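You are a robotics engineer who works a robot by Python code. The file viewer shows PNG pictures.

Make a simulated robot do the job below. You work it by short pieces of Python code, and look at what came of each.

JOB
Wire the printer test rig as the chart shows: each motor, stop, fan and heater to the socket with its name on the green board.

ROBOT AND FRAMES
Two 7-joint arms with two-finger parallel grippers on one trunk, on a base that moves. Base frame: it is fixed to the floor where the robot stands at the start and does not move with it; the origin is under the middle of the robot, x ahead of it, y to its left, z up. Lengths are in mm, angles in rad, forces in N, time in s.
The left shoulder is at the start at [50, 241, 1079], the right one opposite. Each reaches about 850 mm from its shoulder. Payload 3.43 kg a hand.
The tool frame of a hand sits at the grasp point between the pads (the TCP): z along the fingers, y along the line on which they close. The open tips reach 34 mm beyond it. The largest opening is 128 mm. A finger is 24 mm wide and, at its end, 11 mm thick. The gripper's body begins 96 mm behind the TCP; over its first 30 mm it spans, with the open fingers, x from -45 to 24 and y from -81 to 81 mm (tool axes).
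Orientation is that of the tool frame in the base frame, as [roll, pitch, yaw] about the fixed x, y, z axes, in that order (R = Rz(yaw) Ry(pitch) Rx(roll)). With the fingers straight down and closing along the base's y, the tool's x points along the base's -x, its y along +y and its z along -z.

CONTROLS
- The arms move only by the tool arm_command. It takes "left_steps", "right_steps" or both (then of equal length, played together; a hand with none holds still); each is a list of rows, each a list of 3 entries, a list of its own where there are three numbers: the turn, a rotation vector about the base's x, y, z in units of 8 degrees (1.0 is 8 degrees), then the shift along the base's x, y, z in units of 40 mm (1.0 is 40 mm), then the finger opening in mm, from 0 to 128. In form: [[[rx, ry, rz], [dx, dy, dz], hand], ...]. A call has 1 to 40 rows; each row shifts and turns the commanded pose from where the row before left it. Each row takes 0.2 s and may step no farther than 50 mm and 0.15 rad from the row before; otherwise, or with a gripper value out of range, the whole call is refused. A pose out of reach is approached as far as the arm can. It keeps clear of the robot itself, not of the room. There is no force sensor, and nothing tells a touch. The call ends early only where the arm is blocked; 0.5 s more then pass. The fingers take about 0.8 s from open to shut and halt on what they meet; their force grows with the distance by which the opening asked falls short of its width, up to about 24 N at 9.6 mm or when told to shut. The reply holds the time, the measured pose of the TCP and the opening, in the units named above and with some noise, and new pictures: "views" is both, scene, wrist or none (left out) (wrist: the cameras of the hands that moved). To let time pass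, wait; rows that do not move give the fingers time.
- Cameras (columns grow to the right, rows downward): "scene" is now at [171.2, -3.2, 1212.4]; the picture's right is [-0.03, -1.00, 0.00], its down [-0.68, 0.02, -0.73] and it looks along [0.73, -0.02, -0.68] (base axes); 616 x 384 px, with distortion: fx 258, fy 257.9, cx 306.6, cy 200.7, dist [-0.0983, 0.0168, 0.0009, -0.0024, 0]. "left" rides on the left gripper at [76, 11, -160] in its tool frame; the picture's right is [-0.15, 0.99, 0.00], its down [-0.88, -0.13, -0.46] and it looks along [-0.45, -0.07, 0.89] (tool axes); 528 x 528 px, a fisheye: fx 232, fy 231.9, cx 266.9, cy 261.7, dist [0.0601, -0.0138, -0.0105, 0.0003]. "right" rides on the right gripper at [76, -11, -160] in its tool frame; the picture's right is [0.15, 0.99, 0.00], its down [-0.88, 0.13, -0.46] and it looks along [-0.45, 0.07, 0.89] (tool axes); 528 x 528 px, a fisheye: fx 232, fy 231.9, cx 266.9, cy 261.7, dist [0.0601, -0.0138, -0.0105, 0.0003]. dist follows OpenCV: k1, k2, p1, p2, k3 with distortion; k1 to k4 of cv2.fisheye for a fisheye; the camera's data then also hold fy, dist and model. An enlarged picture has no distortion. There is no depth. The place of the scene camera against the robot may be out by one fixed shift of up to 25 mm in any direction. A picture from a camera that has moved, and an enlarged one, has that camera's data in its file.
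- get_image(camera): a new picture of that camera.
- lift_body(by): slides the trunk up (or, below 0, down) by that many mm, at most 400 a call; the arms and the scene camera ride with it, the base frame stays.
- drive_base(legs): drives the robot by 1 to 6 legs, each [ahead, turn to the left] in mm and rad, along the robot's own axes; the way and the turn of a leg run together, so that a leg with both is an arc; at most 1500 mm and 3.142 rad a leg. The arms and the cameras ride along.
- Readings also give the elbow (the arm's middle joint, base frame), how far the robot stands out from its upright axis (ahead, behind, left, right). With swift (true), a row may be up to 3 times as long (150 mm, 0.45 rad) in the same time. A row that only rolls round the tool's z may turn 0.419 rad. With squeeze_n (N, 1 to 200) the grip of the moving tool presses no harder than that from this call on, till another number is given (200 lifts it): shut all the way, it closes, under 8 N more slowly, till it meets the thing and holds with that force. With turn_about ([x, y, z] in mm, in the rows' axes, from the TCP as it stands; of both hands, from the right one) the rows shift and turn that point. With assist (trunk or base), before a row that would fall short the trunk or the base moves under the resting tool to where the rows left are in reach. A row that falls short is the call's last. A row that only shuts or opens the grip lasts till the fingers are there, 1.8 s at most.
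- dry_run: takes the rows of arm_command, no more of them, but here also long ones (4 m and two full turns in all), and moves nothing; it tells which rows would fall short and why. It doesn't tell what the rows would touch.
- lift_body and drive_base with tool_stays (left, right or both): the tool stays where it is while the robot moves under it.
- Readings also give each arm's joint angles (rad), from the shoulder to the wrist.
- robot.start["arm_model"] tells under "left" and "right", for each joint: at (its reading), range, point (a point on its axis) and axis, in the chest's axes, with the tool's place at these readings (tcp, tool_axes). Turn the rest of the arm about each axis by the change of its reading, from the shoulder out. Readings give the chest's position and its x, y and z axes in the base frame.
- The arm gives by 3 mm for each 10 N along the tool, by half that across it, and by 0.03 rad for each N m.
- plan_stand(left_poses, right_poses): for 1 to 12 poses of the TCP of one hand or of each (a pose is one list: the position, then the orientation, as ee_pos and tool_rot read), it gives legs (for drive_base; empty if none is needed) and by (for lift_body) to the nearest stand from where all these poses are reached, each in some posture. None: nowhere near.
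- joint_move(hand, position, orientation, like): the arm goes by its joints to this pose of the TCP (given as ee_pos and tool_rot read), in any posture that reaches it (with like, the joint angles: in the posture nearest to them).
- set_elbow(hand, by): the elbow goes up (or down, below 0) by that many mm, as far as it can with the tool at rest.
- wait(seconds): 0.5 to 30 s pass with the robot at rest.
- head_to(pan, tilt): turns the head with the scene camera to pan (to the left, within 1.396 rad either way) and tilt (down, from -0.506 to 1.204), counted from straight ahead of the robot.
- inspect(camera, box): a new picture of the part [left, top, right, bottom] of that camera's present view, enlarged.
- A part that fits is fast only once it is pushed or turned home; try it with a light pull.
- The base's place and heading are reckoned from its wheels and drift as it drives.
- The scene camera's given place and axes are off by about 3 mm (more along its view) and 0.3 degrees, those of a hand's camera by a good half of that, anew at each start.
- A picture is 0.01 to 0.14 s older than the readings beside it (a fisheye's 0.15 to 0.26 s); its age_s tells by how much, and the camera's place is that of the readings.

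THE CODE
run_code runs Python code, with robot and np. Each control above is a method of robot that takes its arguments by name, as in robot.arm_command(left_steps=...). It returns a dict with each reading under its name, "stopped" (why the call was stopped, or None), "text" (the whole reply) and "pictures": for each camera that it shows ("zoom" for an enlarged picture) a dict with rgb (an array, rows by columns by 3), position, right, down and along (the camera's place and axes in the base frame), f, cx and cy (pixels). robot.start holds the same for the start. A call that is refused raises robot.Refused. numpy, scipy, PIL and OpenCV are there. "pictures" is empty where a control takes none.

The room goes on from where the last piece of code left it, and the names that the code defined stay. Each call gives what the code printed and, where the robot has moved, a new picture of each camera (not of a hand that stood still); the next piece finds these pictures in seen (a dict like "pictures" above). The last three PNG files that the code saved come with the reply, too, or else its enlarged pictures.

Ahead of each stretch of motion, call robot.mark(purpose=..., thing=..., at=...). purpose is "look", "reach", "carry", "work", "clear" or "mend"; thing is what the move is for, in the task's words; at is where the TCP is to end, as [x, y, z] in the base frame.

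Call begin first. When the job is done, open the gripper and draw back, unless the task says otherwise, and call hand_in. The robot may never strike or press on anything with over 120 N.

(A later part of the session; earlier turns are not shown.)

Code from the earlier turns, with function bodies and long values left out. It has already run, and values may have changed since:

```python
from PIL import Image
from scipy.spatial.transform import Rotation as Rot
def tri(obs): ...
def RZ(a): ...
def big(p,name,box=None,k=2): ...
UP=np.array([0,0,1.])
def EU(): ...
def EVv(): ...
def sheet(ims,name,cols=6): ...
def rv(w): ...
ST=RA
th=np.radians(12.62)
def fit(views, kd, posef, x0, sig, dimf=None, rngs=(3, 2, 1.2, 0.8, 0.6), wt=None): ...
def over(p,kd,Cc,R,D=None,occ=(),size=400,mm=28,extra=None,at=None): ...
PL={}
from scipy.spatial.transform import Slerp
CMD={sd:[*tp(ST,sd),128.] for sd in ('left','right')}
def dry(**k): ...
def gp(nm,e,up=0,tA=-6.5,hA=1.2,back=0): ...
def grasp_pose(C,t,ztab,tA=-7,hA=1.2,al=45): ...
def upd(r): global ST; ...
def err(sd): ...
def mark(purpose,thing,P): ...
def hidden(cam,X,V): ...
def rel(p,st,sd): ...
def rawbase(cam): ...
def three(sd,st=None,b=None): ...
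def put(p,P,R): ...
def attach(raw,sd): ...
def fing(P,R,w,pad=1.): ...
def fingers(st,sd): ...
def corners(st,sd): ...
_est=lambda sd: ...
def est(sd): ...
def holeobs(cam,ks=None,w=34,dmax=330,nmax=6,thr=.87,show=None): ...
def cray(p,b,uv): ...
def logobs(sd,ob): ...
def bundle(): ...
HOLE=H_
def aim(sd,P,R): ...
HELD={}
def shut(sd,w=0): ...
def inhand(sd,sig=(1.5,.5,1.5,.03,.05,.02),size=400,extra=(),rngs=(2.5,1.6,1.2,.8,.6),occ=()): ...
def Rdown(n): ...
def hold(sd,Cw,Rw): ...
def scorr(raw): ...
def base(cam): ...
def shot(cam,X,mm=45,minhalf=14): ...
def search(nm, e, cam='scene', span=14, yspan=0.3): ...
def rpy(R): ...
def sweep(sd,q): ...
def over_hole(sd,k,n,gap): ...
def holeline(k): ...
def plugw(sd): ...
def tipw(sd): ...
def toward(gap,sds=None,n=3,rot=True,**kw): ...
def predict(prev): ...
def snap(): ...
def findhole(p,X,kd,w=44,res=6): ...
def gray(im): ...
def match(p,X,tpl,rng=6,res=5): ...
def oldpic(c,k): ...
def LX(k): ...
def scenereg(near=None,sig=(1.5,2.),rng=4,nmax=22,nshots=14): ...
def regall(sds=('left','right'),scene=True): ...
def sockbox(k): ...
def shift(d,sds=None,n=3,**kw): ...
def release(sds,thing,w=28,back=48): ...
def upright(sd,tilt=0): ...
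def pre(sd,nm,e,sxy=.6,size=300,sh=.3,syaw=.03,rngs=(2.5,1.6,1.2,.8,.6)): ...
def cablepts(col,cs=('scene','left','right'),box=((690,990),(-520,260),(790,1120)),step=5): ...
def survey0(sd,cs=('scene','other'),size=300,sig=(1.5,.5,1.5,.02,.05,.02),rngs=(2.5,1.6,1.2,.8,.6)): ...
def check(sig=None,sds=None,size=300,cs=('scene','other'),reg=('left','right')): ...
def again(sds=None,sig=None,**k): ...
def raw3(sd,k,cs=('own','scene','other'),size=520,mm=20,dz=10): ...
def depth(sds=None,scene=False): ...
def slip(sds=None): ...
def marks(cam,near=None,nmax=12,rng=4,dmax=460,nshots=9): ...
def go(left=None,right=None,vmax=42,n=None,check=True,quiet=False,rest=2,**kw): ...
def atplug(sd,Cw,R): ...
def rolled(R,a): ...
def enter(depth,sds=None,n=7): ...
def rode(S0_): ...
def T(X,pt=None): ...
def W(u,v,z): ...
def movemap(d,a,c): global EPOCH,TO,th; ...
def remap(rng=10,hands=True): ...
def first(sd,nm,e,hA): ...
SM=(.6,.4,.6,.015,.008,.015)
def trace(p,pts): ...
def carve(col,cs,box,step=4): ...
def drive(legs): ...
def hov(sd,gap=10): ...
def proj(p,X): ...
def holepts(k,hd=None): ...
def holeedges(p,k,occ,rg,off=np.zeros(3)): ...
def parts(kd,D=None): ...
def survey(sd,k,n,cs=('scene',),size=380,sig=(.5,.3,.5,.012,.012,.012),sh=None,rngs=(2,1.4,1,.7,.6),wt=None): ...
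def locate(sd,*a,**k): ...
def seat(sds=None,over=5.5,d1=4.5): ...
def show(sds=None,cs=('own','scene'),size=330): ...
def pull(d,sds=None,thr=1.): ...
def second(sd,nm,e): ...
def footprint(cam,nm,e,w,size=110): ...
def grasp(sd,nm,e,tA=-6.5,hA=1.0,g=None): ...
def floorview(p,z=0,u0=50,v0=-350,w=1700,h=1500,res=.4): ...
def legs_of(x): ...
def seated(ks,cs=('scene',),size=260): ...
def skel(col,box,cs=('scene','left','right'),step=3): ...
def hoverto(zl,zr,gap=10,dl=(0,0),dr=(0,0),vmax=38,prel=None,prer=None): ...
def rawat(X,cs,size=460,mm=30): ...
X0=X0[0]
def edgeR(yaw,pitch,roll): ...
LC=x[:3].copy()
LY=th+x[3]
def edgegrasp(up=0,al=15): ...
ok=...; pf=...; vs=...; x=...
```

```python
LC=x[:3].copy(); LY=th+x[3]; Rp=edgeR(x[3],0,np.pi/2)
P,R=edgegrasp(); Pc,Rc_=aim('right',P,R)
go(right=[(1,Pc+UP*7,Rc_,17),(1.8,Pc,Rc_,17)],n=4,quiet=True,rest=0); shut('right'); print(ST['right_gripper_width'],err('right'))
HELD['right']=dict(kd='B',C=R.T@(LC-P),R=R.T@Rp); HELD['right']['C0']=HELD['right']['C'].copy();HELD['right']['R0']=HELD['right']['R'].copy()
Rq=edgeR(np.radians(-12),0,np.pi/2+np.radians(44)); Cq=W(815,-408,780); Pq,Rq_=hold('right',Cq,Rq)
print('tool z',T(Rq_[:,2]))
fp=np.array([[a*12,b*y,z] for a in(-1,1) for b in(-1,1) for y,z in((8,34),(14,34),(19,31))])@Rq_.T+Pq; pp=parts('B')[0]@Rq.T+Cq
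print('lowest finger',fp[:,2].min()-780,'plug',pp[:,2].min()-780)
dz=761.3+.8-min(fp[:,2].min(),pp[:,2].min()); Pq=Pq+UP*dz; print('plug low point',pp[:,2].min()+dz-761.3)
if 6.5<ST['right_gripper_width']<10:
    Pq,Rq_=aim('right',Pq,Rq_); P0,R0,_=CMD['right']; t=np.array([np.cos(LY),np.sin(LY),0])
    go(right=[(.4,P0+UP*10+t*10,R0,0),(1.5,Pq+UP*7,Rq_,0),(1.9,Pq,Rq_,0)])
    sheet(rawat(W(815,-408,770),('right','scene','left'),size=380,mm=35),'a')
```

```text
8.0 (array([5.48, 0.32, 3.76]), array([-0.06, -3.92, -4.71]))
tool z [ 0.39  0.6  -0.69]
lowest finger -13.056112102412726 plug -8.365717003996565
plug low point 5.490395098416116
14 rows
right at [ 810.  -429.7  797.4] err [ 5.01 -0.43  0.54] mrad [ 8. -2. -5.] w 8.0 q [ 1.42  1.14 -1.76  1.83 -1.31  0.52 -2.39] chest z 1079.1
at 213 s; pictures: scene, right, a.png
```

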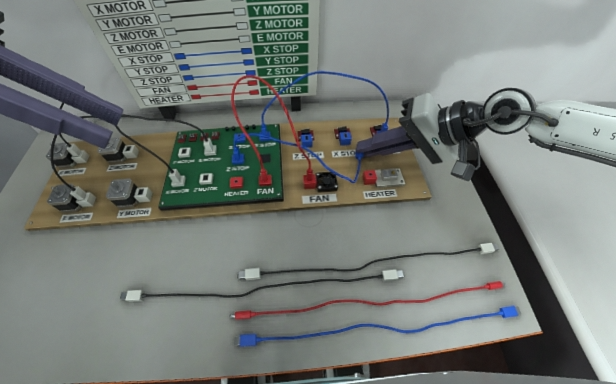

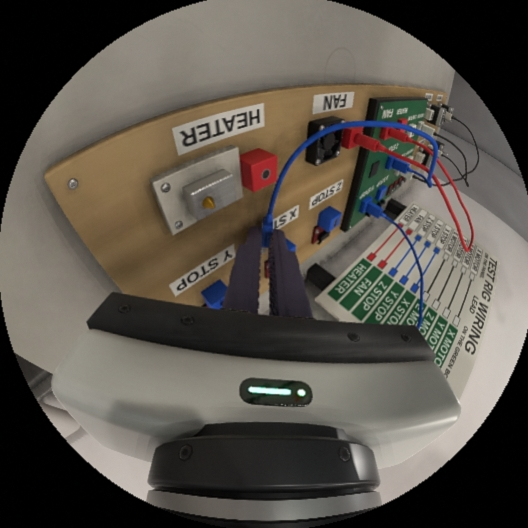

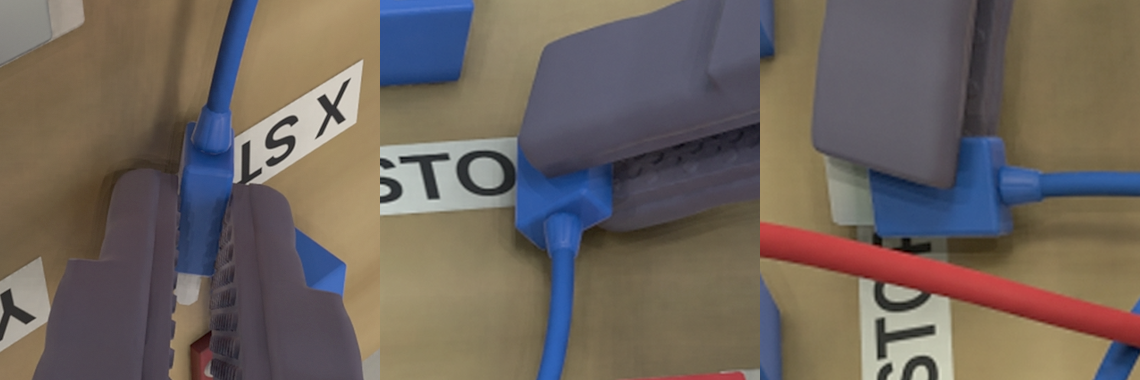

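```python
P,R,_=CMD['right']
r=robot.arm_command(right_steps=[[[0,0,0],[0,0,0],16]]); upd(r); CMD['right'][2]=16.
go(right=[(1,P-R[:,2]*32+UP*4,R,16)],n=4,rest=3); HELD.pop('right')
scenereg(W(800,-400,780)); locate('right',near=est('right')[0])
sheet(rawat(W(812,-408,768),('right','scene','left'),size=380,mm=40),'a')
```

```text
7 rows
right at [ 798.4 -448.   822.6] err [ 5.82  0.56 -0.51] mrad [ 3.  1. -6.] w 16.1 q [ 1.45  1.23 -1.73  1.89 -1.28  0.59 -2.4 ] chest z 1079.2
 scenereg 23 d [ 0.5 -0.3  0.7] [0.7 0.7 0.6] res 0.15
 locate right 12 d [ 0.5 -1.  -0.6] [ 1. -2. -2.] sd 0.11 res 0.13 vs cmd [ 5.53 -0.72 -1.3 ]
at 217 s; pictures: scene, right, a.png
```

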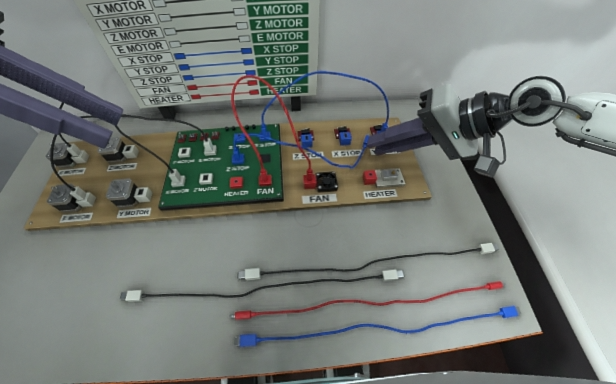

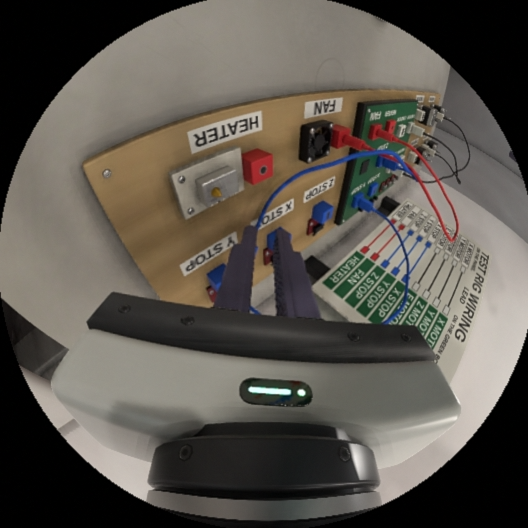

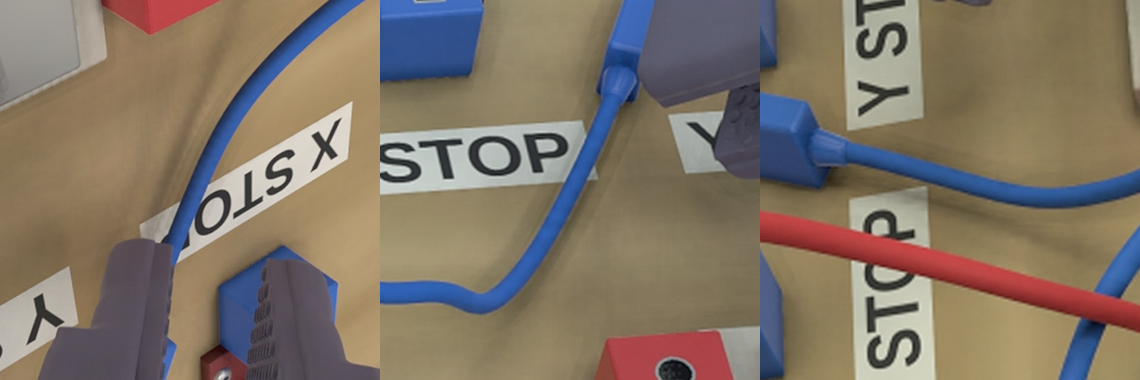

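```python
X0=W(858,-430,769)
oc=fingers(ST,'right')+[sockbox('pYS'),sockbox('pXS')]; vs=[(shot(c,X0,40),oc) for c in('scene','left','right')]
pf=lambda x,p:(x[:3],edgeR(*x[3:])); res_=[]
for yaw in(-.15,-.4):
  for dv in(-4,4):
    x,s_,rms=fit(vs[:2],'B',pf,np.r_[X0+EVv()*dv,yaw,0,np.pi/2],[4,4,1,.2,.05,.2],rngs=(6,5,4,3,2,1.2,.8,.6)); print(T(x[:3]),np.degrees(x[3:]).round(1),round(rms,3)); res_.append((rms,x))
x=min(res_,key=lambda a:a[0])[1]
sheet([over(p,'B',*pf(x,p),occ=oc,size=420,mm=45) for p,_ in vs],'a')
big(shot('left',W(800,-300,850),190),'b',k=1.7)
```

```text
[ 850.86 -429.43  769.77] [-25.7  -0.   89.8] 0.121
[ 851.11 -425.94  768.23] [ 4.1  0.  87.5] 0.088
[ 850.86 -429.43  769.77] [-25.7  -0.   89.8] 0.112
[ 865.4  -427.22  768.31] [-25.9   2.4 101.8] 0.101
at 217 s; pictures: a.png, b.png
```

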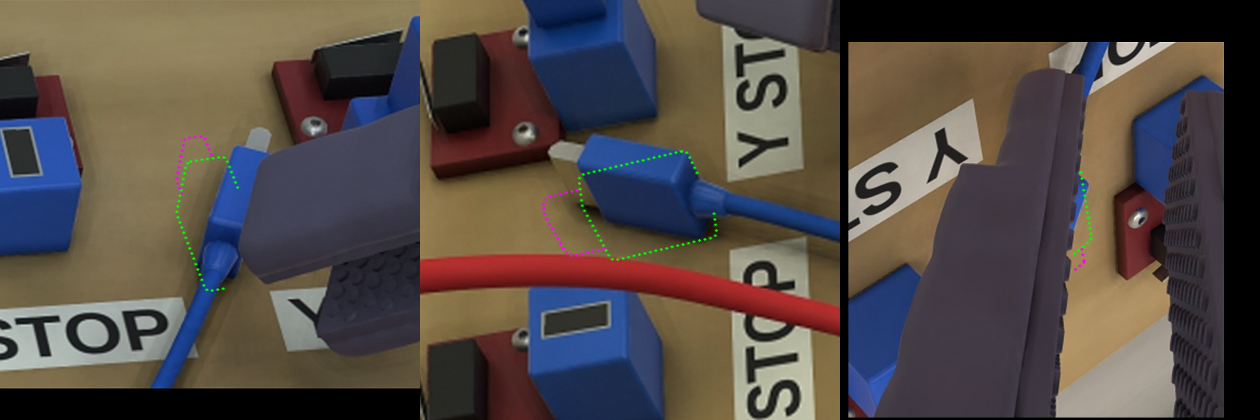

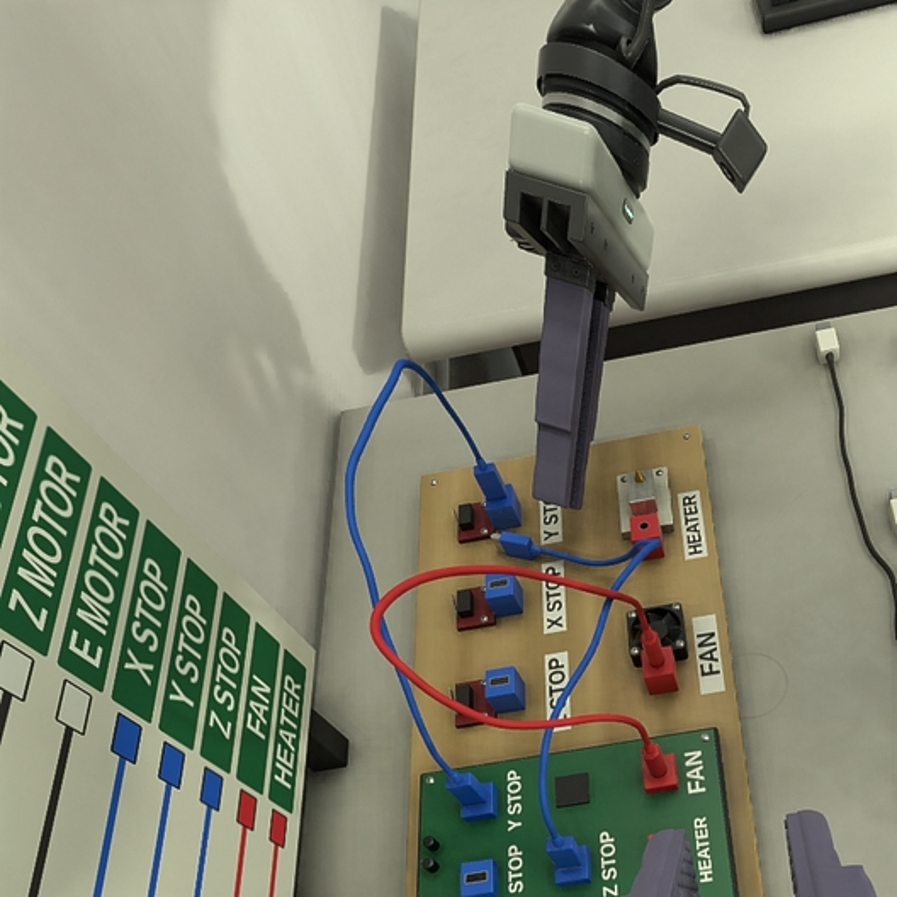

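```python
x,s_,rms=fit(vs[:2],'B',pf,np.r_[W(855,-434,769.3),-.45,0,np.pi/2],[4,4,1,.2,.05,.2],rngs=(4,3,2,1.2,.8,.6)); print(T(x[:3]),np.degrees(x[3:]).round(1),round(rms,3))
ims=[over(p,'B',*pf(x,p),occ=oc,size=300,mm=30) for p,_ in vs[:2]]
LC=x[:3].copy(); LY=th+x[3]
def edgegrasp(up=0,back=0):
    t=np.array([np.cos(LY),np.sin(LY),0]); P,R=grasp_pose(LC,t,761.3,tA=-7,hA=2); return P+UP*up-t*back,R
sheet(ims,'a')
print(T(edgegrasp()[0])); Pg,Rg=aim('right',*edgegrasp(26,6)); dry(right=[(1,Pg,Rg,15)]);
```

```text
[ 850.86 -429.43  769.77] [-25.7  -0.   89.8] 0.102
[ 830.53 -419.64  795.83]
9 rows: every row is in reach
at 217 s; pictures: scene, a.png
```

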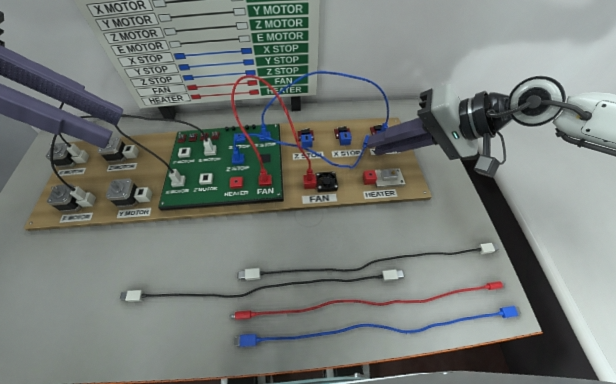

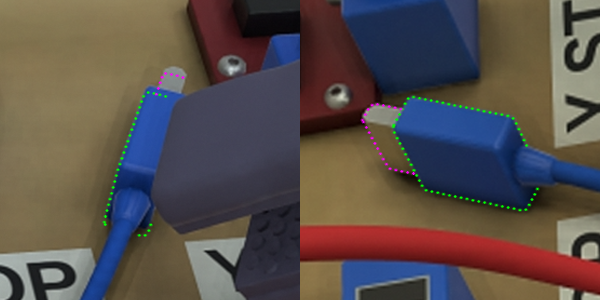

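```python
mark('mend','Z stop lead, loose panel plug',edgegrasp()[0])
if go(right=[(1,Pg,Rg,15)],n=11):
    locate('right',near=est('right')[0]); scenereg(W(800,-400,780)); locate('left',near=W(800,-300,780))
    oc=fingers(ST,'right')+[sockbox('pH')]; vs=[(shot(c,LC,34),oc) for c in('right','left')]
    x,s_,rms=fit(vs,'B',pf,np.r_[LC[:2],769.2,LY-th,0,np.pi/2],[2,2,.2,.1,.02,.03]); print(T(x[:3]),np.degrees(x[3:]).round(1),round(rms,3))
    sheet([over(p,'B',*pf(x,p),occ=oc,size=400,mm=35) for p,_ in vs],'a')
```

```text
13 rows
right at [ 824.3 -416.7  822. ] err [ 4.69 -0.38 -1.12] mrad [ 9. -6. -3.] w 15.2 q [ 1.62  0.57 -1.93  2.   -2.41  1.55 -1.12] chest z 1076.6
 locate right 12 d [0.7 0.4 0.1] [-1. -1. -1.] sd 0.05 res 0.18 vs cmd [ 5.83 -0.56 -1.42]
 scenereg 23 d [ 0.2 -0.1  0.6] [0.4 0.3 0.4] res 0.21
 locate left 7 d [0.4 1.  0.8] [ 0. -1.  1.] sd 0.42 res 0.07 vs cmd [ 3.68  0.03 -1.62]
[ 853.69 -430.68  768.99] [-25.8   0.2  90.3] 0.109
at 220 s; pictures: scene, right, a.png
```

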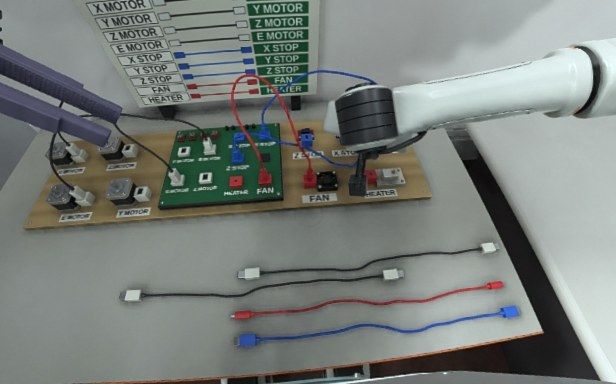

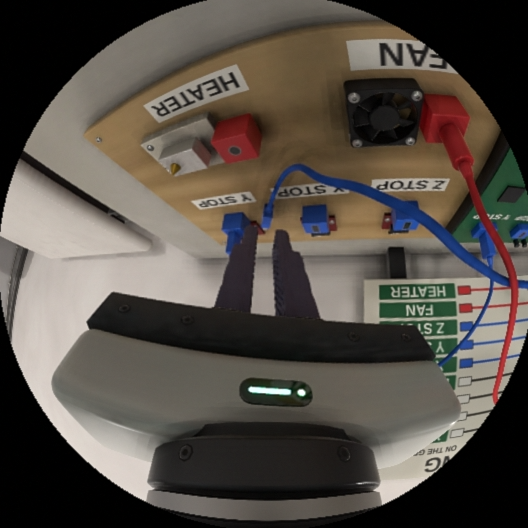

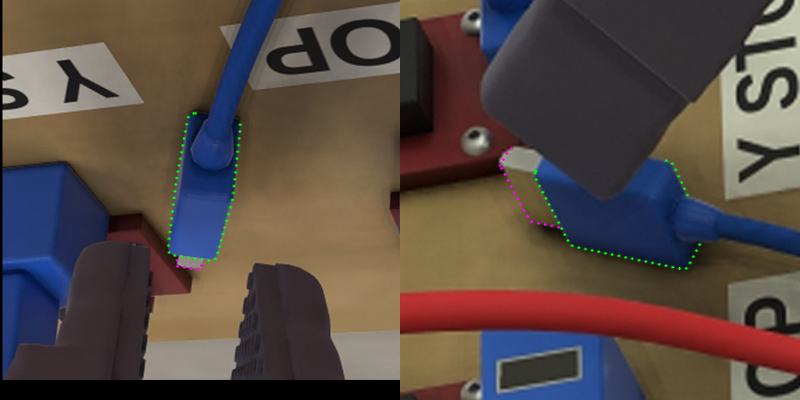

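```python
LC=x[:3].copy(); LY=th+x[3]; Rp=edgeR(x[3],0,np.pi/2)
P,R=edgegrasp(); Pc,Rc_=aim('right',P,R)
go(right=[(1,Pc+UP*7,Rc_,15),(1.8,Pc,Rc_,15)],n=4,quiet=True,rest=0); shut('right'); print(ST['right_gripper_width'],err('right'))
HELD['right']=dict(kd='B',C=R.T@(LC-P),R=R.T@Rp); HELD['right']['C0']=HELD['right']['C'].copy();HELD['right']['R0']=HELD['right']['R'].copy()
ims=inhand('right',size=300,sig=SM,rngs=(1.6,1.2,.8,.6))
nn=[n for n in(1,-1) if hold('right',LC,Rdown(n))[1][:,2]@EU()>.5][0]; JOB=dict(right=('pZS',nn)); print(nn)
if 6.5<ST['right_gripper_width']<10:
    P,R,_=CMD['right']; t=np.array([np.cos(LY),np.sin(LY),0])
    mark('mend','Z stop lead, panel plug to its socket',over_hole('right','pZS',nn,8)[0])
    ok=go(right=[(.4,P+UP*30-t*14,R,0),(1.2,*atplug('right',W(828,-415,822),RZ(.15)@rolled(R,-1.0)),0),(2.0,*atplug('right',W(825,-408,832),RZ(.3)@rolled(R,-2.1)),0),(2.8,*aim('right',*hold('right',W(835,-395,835),Rdown(nn))),0)])
sheet(ims,'a')
```

```text
8.1 (array([ 3.9 , -0.92, -0.35]), array([ 5.57, -1.55, -0.24]))
 inhand right step [-0.22 -0.26  0.24] [ 0. -0.  0.] total [-0.22 -0.26  0.24] [ 0. -0.  0.] sd [0.5  0.24 0.15] [0.8 0.4 0.6] rms 0.09
1
28 rows
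right at [ 807.2 -396.6  856.6] err [ 3.77 -2.14 -1.76] mrad [ 4.  1. -4.] w 8.1 q [ 1.04  0.77 -1.19  2.21 -2.63  1.56  1.25] chest z 1080.9
at 228 s; pictures: scene, right, a.png
```

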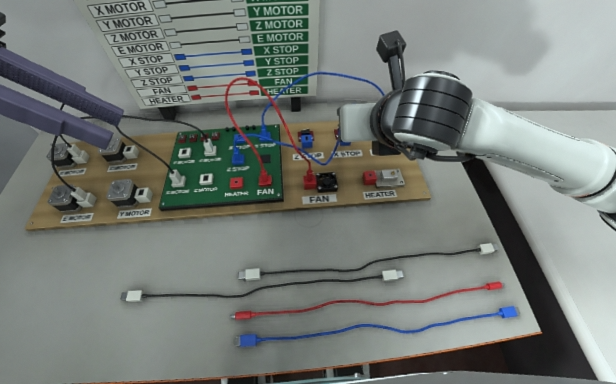

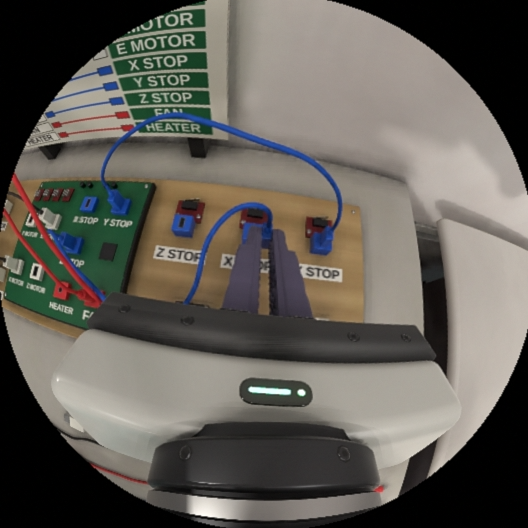

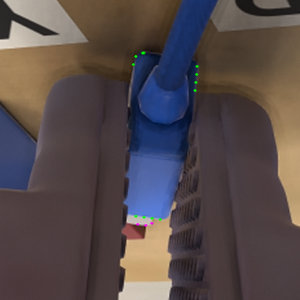

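```python
locate('right',near=est('right')[0]); locate('left',near=W(800,-300,780))
ims=survey0('right',cs=('other',),size=300,sig=(.8,.4,.8,.02,.02,.02))
P,R=hov('right',10)
if go(right=[(1,P+UP*16-EU()*6-EVv()*8,R,0),(1.5,P,R,0)],vmax=22):
    locate('right',near=est('right')[0]); locate('left',near=W(800,-300,780)); ims+=survey('right','pZS',nn,cs=('other',),size=300)
sheet(ims,'a')
```

```text
locate right 12 d [ 0.7  1.2 -0.2] [-4.  2.  1.] sd 0.15 res 0.28 vs cmd [ 4.57 -1.63 -2.08]
 locate left 7 d [0.5 1.3 0.5] [ 0. -1.  1.] sd 0.41 res 0.08 vs cmd [ 3.59  0.07 -1.65]
  right in hand [-0.3 -0.5  0.3] [-0.   0.3  0.5] sd [0.36 0.19 0.2 ] rms 0.11
11 rows
right at [ 835.1 -299.6  836.3] err [ 4.18 -2.08 -0.05] mrad [ 5. -0. -4.] w 8.1 q [ 1.12  0.46 -1.33  1.97 -2.72  1.58  1.35] chest z 1078.4
 locate right 12 d [ 0.1  0.1 -1.3] [0. 3. 0.] sd 0.09 res 0.2 vs cmd [ 4.94 -1.87 -1.37]
 locate left 7 d [0.1 1.1 0.3] [ 0. -0.  2.] sd 0.4 res 0.08 vs cmd [ 3.59  0.08 -1.64]
  right pZS tip-hole [ 0.46 -0.08 10.68] tilt [0.2 0.  0.1] | in hand [-0.2 -0.4  0.1] [0.  0.4 0.6] hand d [ 0.09  0.08 -0.01] hole pts 8
at 231 s; pictures: scene, right, a.png
```

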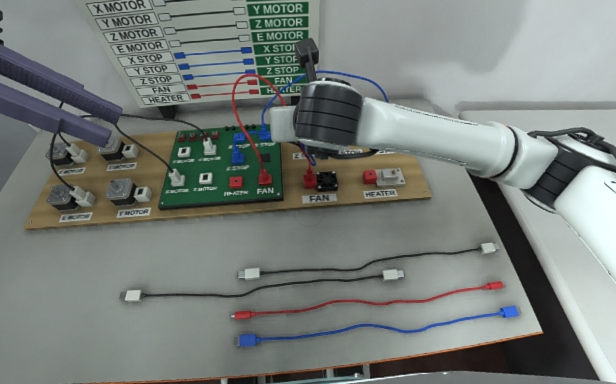

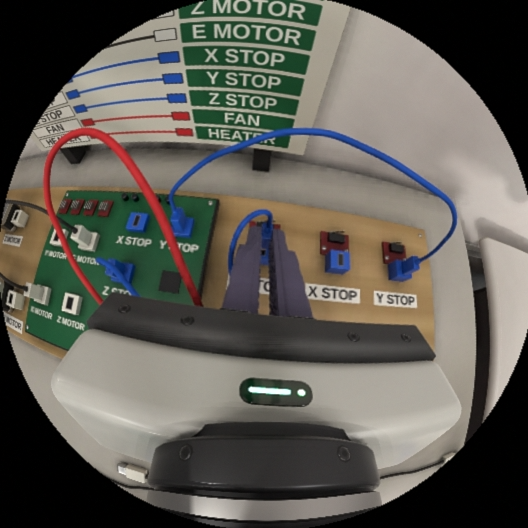

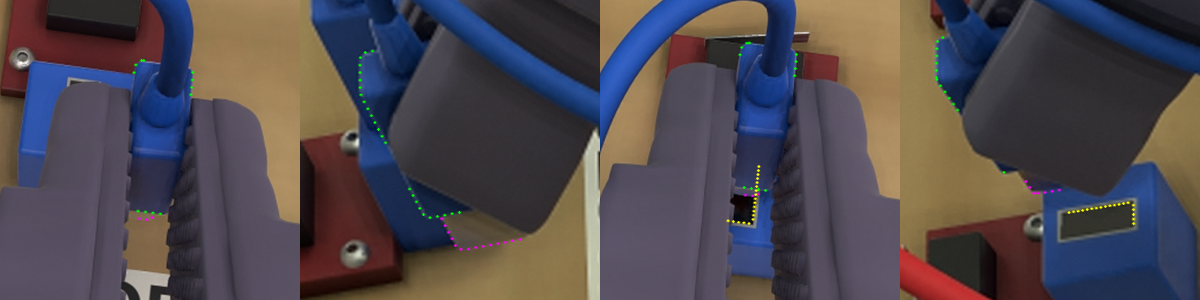

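```python
mark('work','Z stop lead, plug into the Z STOP socket',over_hole('right','pZS',nn,-9)[0])
enter(4.5); depth()
if HOLE['pZS'][2]-tipw('right')[2]>1.6:
    shift(dict(right=-UP*11),n=6,quiet=True); depth()
locate('left',near=W(800,-300,780))
show(cs=('own','other'),size=400)
```

```text
locate right 12 d [ 0.8 -0.2 -0.1] [-3.  3.  2.] sd 0.09 res 0.18 vs cmd [ 5.6  -1.5   0.81]
   right pZS tip-hole [ 0.68 -0.14 -2.24] w 8.1
 locate right 14 d [0.9 0.6 0.2] [-0.  3. -1.] sd 0.07 res 0.21 vs cmd [ 4.96 -1.49  4.84]
   right pZS tip-hole [ 0.33 -0.04 -9.02] w 8.1
 locate left 7 d [0.6 1.4 0.7] [ 0. -1.  1.] sd 0.41 res 0.07 vs cmd [ 2.84  0.06 -1.37]
at 235 s; pictures: scene, right, a.png
```

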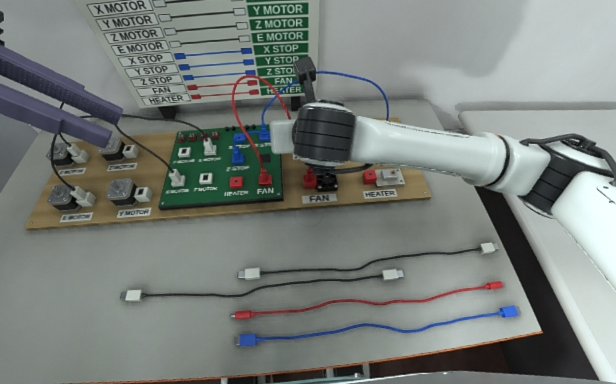

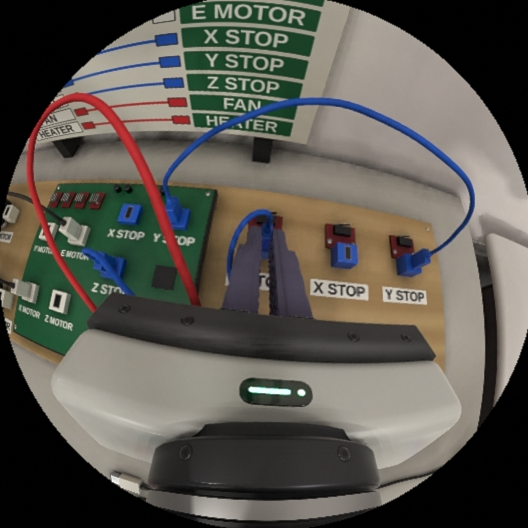

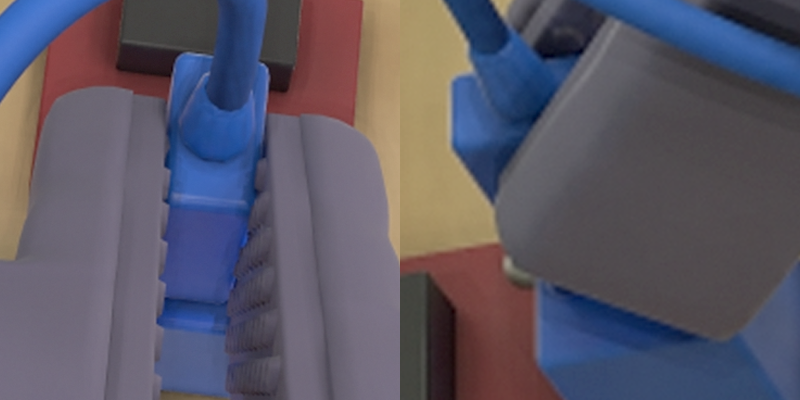

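```python
inhand('right',sig=(1.5,.3,.3,.005,.005,.005))
if pull(dict(right=8)):
    release(['right'],'Z stop lead',w=20,back=70)
Image.new('RGB',(8,8)).save('a.png')
big(shot('left',W(800,-300,880),170),'a',k=1.5)
```

```text
inhand right step [-0.06  0.03 -0.03] [ 0. -0.  0.] total [-0.31 -0.4   0.1 ] [0.  0.4 0.6] sd [0.63 0.27 0.13] [0.3 0.3 0.3] rms 0.04
 locate right 14 d [ 0.2 -0.  -0.1] [-0.  4.  0.] sd 0.07 res 0.21 vs cmd [ 5.62 -1.56 -2.75]
   right pZS tip-hole [ 0.23 -0.09 -9.02] w 8.1
moved {'right': -0.06}
at 239 s; pictures: scene, right, a.png
```

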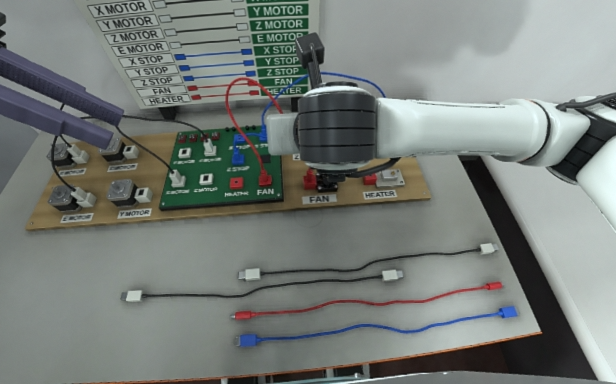

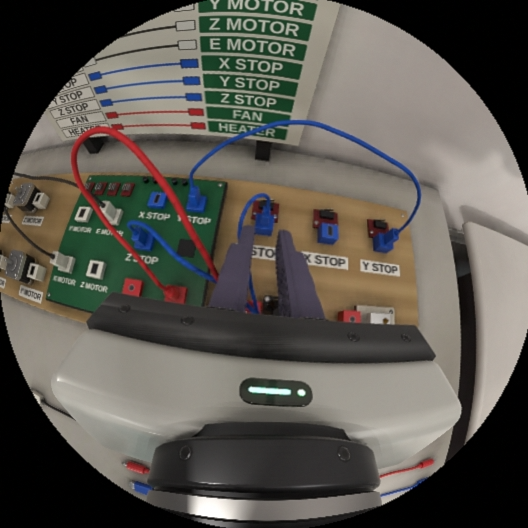

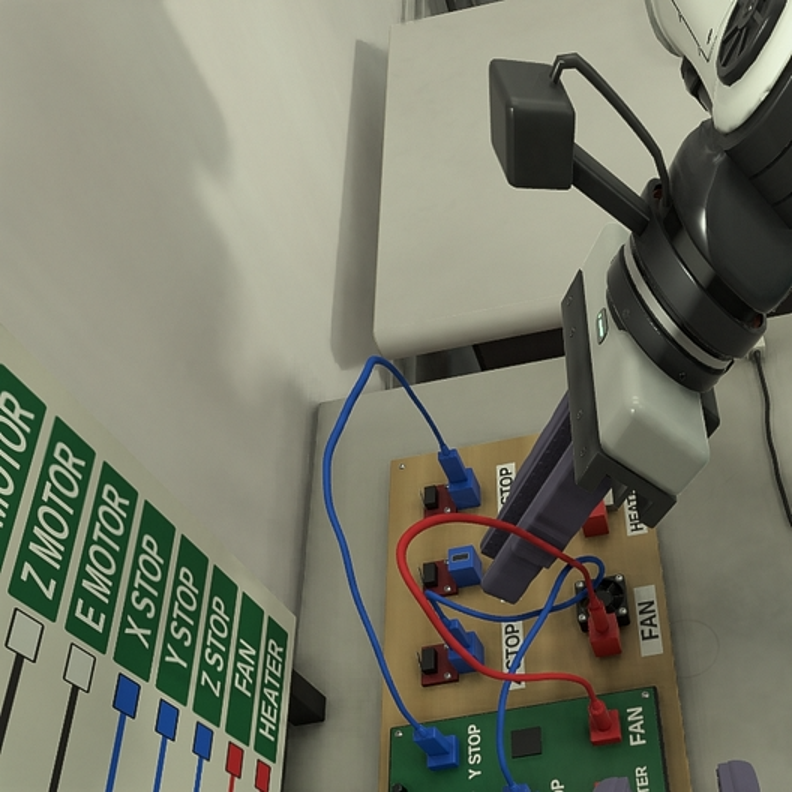

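```python
scenereg(); PL['W4',1]=(W(585,-606,755.3),th-np.pi/2)
ims=[search('W3',0,span=8,yspan=.15),search('W3',1,span=8,yspan=.15)]
ims.append(footprint('scene','W3',1,22,size=80)[:, :400])
P,R,_=CMD['right']; Pg,Rg=aim('right',*gp('W3',1,up=24,back=4)); Pl,Rl,_=CMD['left']
mid=Slerp([0,1],Rot.from_matrix([R,upright('right',0)]))
mark('reach','Z motor lead (black), right plug',gp('W3',1)[0])
ok=go(right=[(.5,W(745,-320,905),R,22),(1.3,W(660,-370,915),mid(.6).as_matrix(),22),(1.9,W(605,-385,880),upright('right',8),22),(2.7,Pg+UP*22,Rg,22),(3.05,Pg,Rg,22)],
      left=[(1,Pl,Rl,26),(3.05,W(610,25,890),upright('left',0),26)])
if ok:
    locate('right',sig=1.); ims.append(pre('right','W3',1,sh=.5,sxy=.4))
sheet(ims,'a')
```

```text
scenereg 22 d [0.  0.3 0.3] [ 0.1 -0.3 -0.3] res 0.12
W3 0 ['scene'] [562.77  12.09 755.3 ] yaw 88.5 zt 749.35 rms 0.06
W3 1 ['scene'] [ 560.8  -409.33  755.3 ] yaw -90.4 zt 749.35 rms 0.06
33 rows
left at [613.8  25.  888.1] err [ 3.75 -0.   -1.9 ] mrad [-2. -2. -3.] w 26.2 q [ 2.07  1.18 -1.93  2.36 -1.37  1.52 -0.44] chest z 1077.6
right at [ 561.3 -382.6  807.8] err [ 6.34 -0.37  1.05] mrad [ 0. -3. -5.] w 22.2 q [ 1.82 -0.03 -2.12  2.05 -1.28  1.7   0.37] chest z 1077.6
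 locate right 10 d [-0.1 -0.2  0.3] [-3. -0. -1.] sd 0.16 res 0.43 vs cmd [ 5.39 -0.59  0.02]
 pre W3 1 plug d [0.07 0.01] yaw d -0.1 hand d [-0.11 -0.02 -0.09] rms 0.07
at 245 s; pictures: scene, right, left, a.png
```

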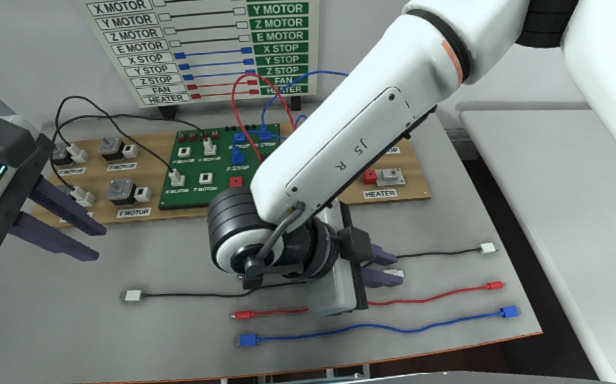

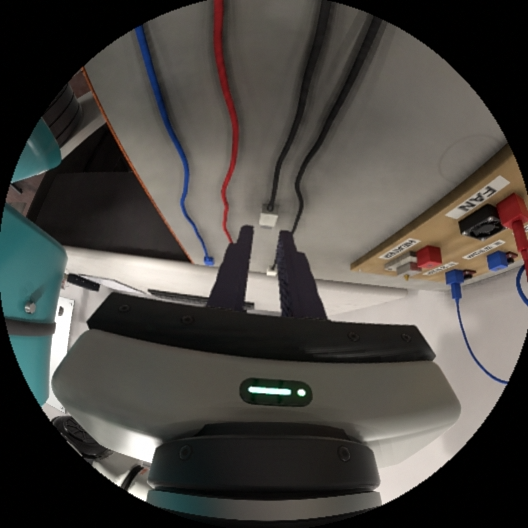

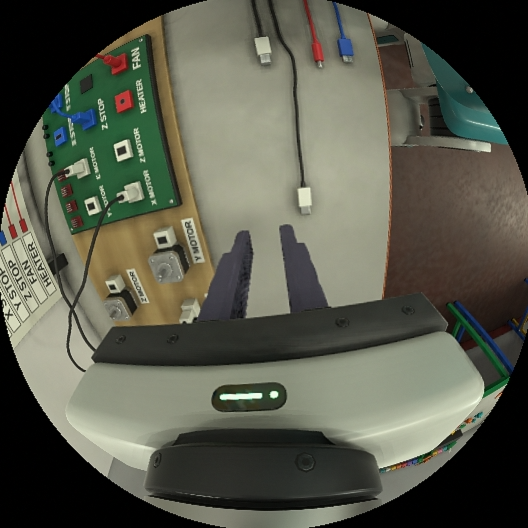

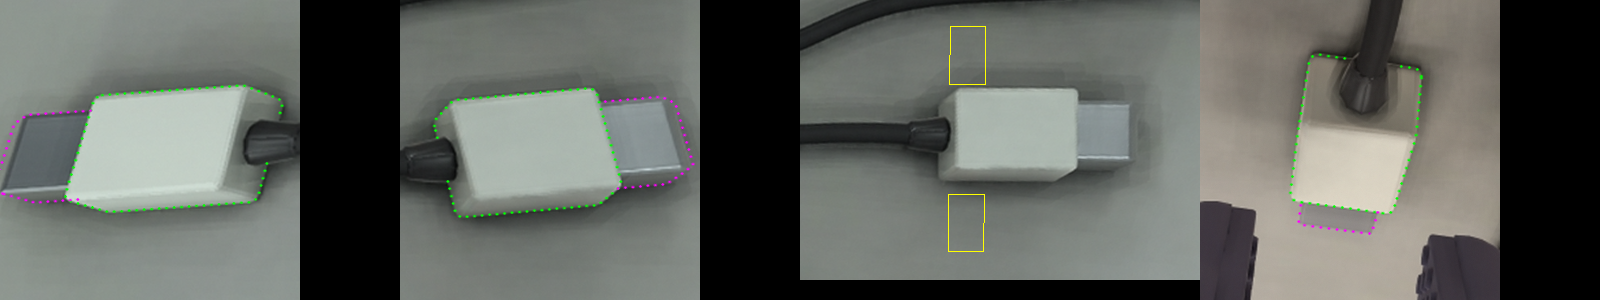

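```python
ims=[]
if grasp('right','W3',1,hA=1.2):
    P,R=CMD['right'][:2]; R1=aim('right',*hold('right',W(585,-338,815),Rdown(-1))); Pl,Rl=aim('left',*gp('W3',0,up=24,back=4)); Pw,Rw,_=CMD['left']
    mark('reach','Z motor lead (black), left plug',gp('W3',0)[0])
    ok=go(right=[(.3,P+UP*26+EVv()*12+EU()*5,R,0),(.9,*atplug('right',W(585,-370,798),rv(EU()*.7)@R),0),(1.6,*R1,0)],left=[(.8,Pw,Rw,26),(1.7,Pl+UP*35+EVv()*10+EU()*10,Rl,26),(2.1,Pl,Rl,26)])
    if ok:
        ims+=second('left','W3',0); locate('right',near=est('right')[0]); scenereg(); ims+=survey0('right',cs=('scene',),sig=(.8,.4,.8,.02,.015,.02))
sheet(ims,'a')
```

```text
grasp right W3 w 14.9 err [ 4.   0.3 -0.1]
23 rows
left at [561.1 -13.7 808.3] err [ 2.98  0.78 -0.53] mrad [-4. -3. -8.] w 26.2 q [ 1.8   0.2  -2.15  2.24 -1.44  1.75  0.36] chest z 1075.8
right at [ 586.4 -366.4  837.8] err [ 5.47 -0.46  0.25] mrad [-1.  3. -6.] w 14.9 q [ 1.62  1.39 -1.93  2.4  -1.21  0.73 -0.85] chest z 1075.8
 locate left 10 d [ 0.1  0.3 -0.5] [ 2.  0. -0.] sd 0.15 res 0.76 vs cmd [ 3.57  0.7  -2.24]
W3 0 ['left'] [564.26  14.   755.3 ] yaw 95.8 zt 749.35 rms 0.07
 pre W3 0 plug d [-0.02 -0.02] yaw d 0.0 hand d [ 0.    0.   -0.03] rms 0.06
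 locate right 12 d [ 0.1  0.2 -0. ] [-3.  1.  0.] sd 0.26 res 0.19 vs cmd [ 5.88 -0.93 -0.65]
 scenereg 24 d [ 0.4 -0.3  0.3] [0.7 0.2 0.8] res 0.19
  right in hand [ 0.4 -0.2  0.3] [-0.3 -0.6 -0.1] sd [0.38 0.17 0.18] rms 0.09
at 252 s; pictures: scene, right, left, a.png
```

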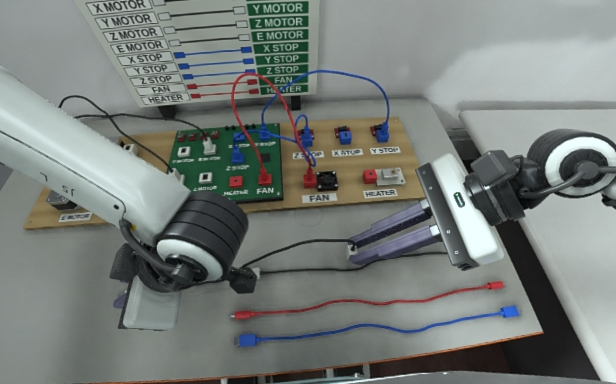

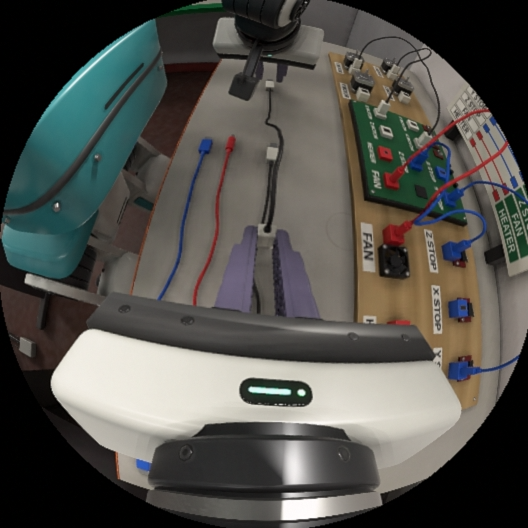

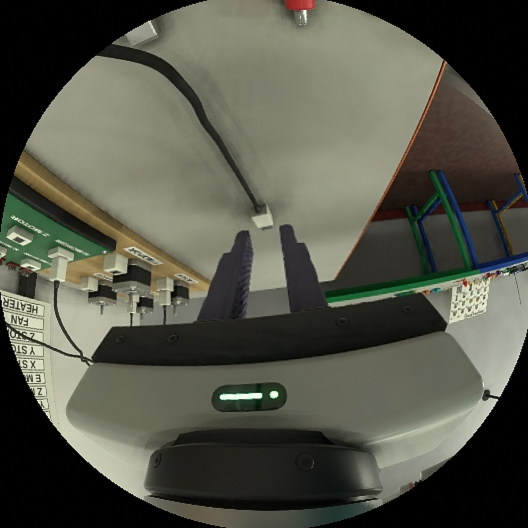

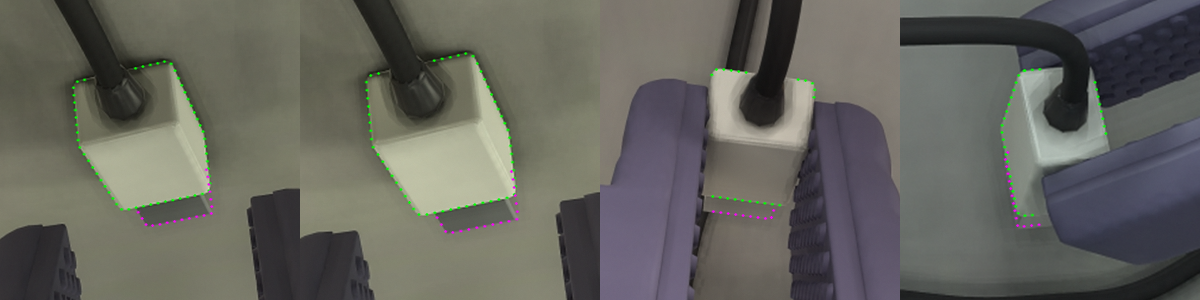

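```python
ims=[]
if grasp('left','W3',0,hA=1.1):
    JOB=dict(left=('pZ',-1),right=('bZ',-1))
    P,R=CMD['left'][:2]; Pr,Rr,_=CMD['right']
    mark('carry','Z motor lead (black)',over_hole('left','pZ',-1,10)[0])
    ok=go(left=[(.3,P+UP*28-EVv()*10,R,0),(1.1,*atplug('left',W(590,15,822),rolled(R,1.0)),0),(1.9,*atplug('left',W(640,60,860),rolled(R,2.05)),0),(2.7,*aim('left',*hold('left',W(700,92,885),Rdown(-1))),0)],
          right=[(.3,Pr+EVv()*8,Rr,0),(1.1,*hold('right',W(590,-275,830),Rdown(-1)),0),(1.9,*hold('right',W(595,-190,865),Rdown(-1)),0),(2.7,*aim('right',*hold('right',W(610,-110,890),Rdown(-1))),0)])
    if ok:
        regall(); ims+=survey0('left',cs=('scene','other'),sig=(.8,.4,.8,.02,.015,.02))
sheet(ims,'a')
```

```text
grasp left W3 w 15.0 err [ 2.6 -1.1 -1.4]
30 rows
left at [699.8  65.2 908.3] err [ 2.26 -0.15 -0.47] mrad [0. 4. 2.] w 15.0 q [ 2.27  0.36 -2.43  1.96 -1.35  1.62  2.8 ] chest z 1079.7
right at [ 609.4 -136.9  912.5] err [ 5.12 -0.33 -0.36] mrad [-0.  1. -5.] w 14.9 q [ 1.78  0.48 -1.78  2.2  -1.64  0.59  0.22] chest z 1079.7
 locate left 3 d [ 0.2  0.3 -1.4] [ 0.  2. -1.] sd 0.38 res 0.14 vs cmd [ 3.09 -0.24 -1.53]
 locate right 13 d [ 0.6  0.8 -0. ] [-5. -1.  1.] sd 0.37 res 0.11 vs cmd [ 5.92  0.34 -0.31]
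 scenereg 13 d [0.6 0.3 0.6] [ 0.   0.8 -0.1] res 0.4
  left in hand [ 0.1  0.1 -0.1] [-0. -0. -0.] sd [0.41 0.15 0.24] rms 0.05
at 260 s; pictures: scene, right, left, a.png
```

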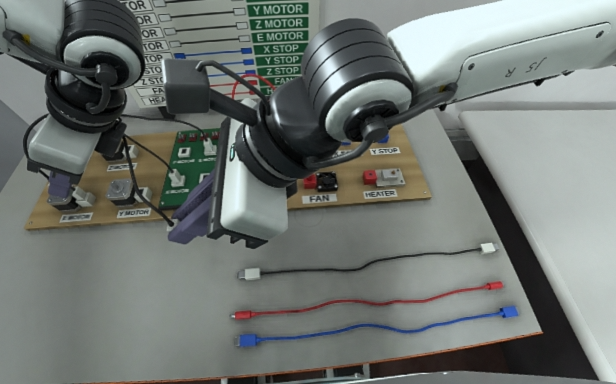

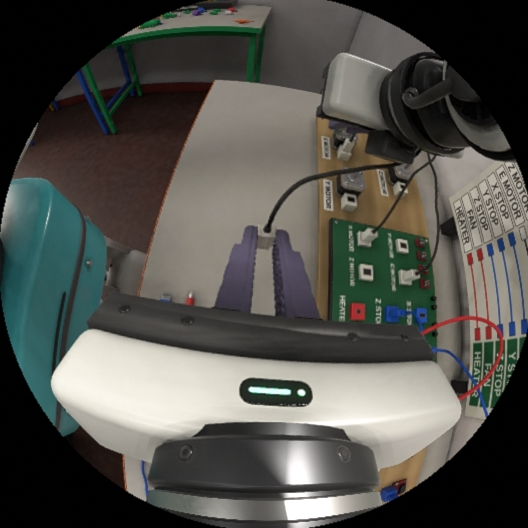

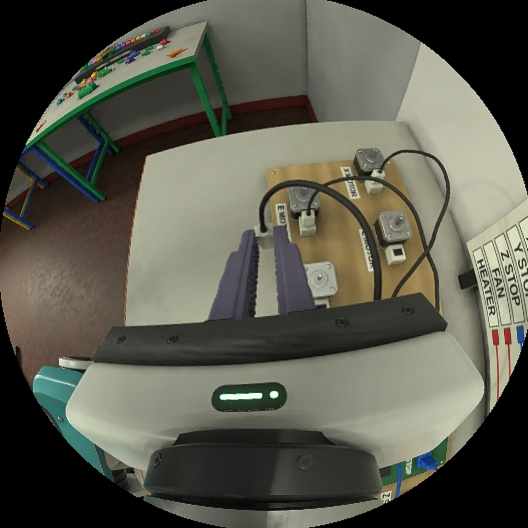

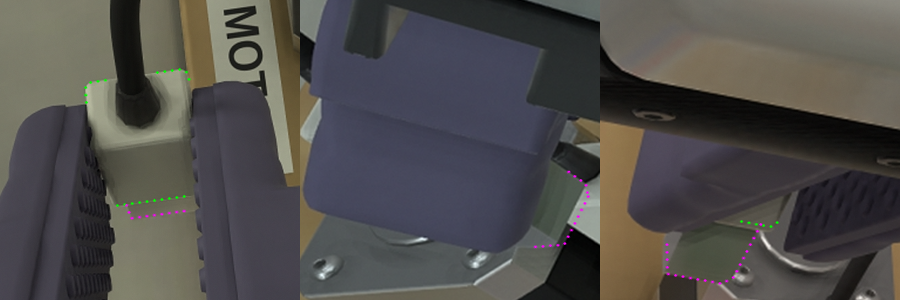

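```python
Lh=hov('left',10); Rh=hov('right',10)
ok=go(left=[(.8,*aim('left',*hold('left',W(775,90,858),Rdown(-1))),0),(1.7,Lh[0]+UP*14-EU()*10-EVv()*1.5,Lh[1],0),(2.2,*Lh,0)],
      right=[(.8,*aim('right',*hold('right',W(680,-98,850),Rdown(-1))),0),(1.7,Rh[0]+UP*12-EU()*10,Rh[1],0),(2.2,*Rh,0)],vmax=26)
if ok:
    regall(); sheet(survey('left','pZ',-1,cs=('scene','other'),size=300)+survey('right','bZ',-1,cs=('scene',),size=300),'a',cols=5)
```

```text
14 rows
left at [872.3  62.7 838. ] err [ 2.39 -1.78 -0.97] mrad [2. 8. 1.] w 15.0 q [ 1.77  0.21 -2.25  1.09 -1.64  1.68  2.37] chest z 1075.5
right at [ 772.9 -122.2  839.1] err [ 5.79 -0.97 -0.53] mrad [-1.  0.  0.] w 14.9 q [ 1.49  0.35 -1.69  1.53 -1.22  0.7  -0.6 ] chest z 1075.5
 locate left 4 d [ 0.3  0.8 -1.6] [-0. -0.  0.] sd 0.27 res 0.16 vs cmd [ 2.43 -0.63 -3.2 ]
 locate right 14 d [ 0.2  0.3 -1.1] [-3.  3. -2.] sd 0.19 res 0.18 vs cmd [ 6.13 -1.03 -2.16]
 scenereg 21 d [ 0.3 -0.1  0.1] [ 0.6 -0.3  0.5] res 0.16
  left pZ tip-hole [-0.49 -0.4   7.65] tilt [-0.5 -0.3  0. ] | in hand [ 0.3  0.1 -0. ] [-0.  -0.6  0.3] hand d [-0.01  0.21 -0.58] hole pts 14
  right bZ tip-hole [ 0.03 -1.26  8.16] tilt [-0.1 -0.  -0.1] | in hand [ 0.5 -0.2  0.3] [-0.1 -0.9  0. ] hand d [-0.08  0.04 -0.  ] hole pts 16
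at 263 s; pictures: scene, right, left, a.png
```

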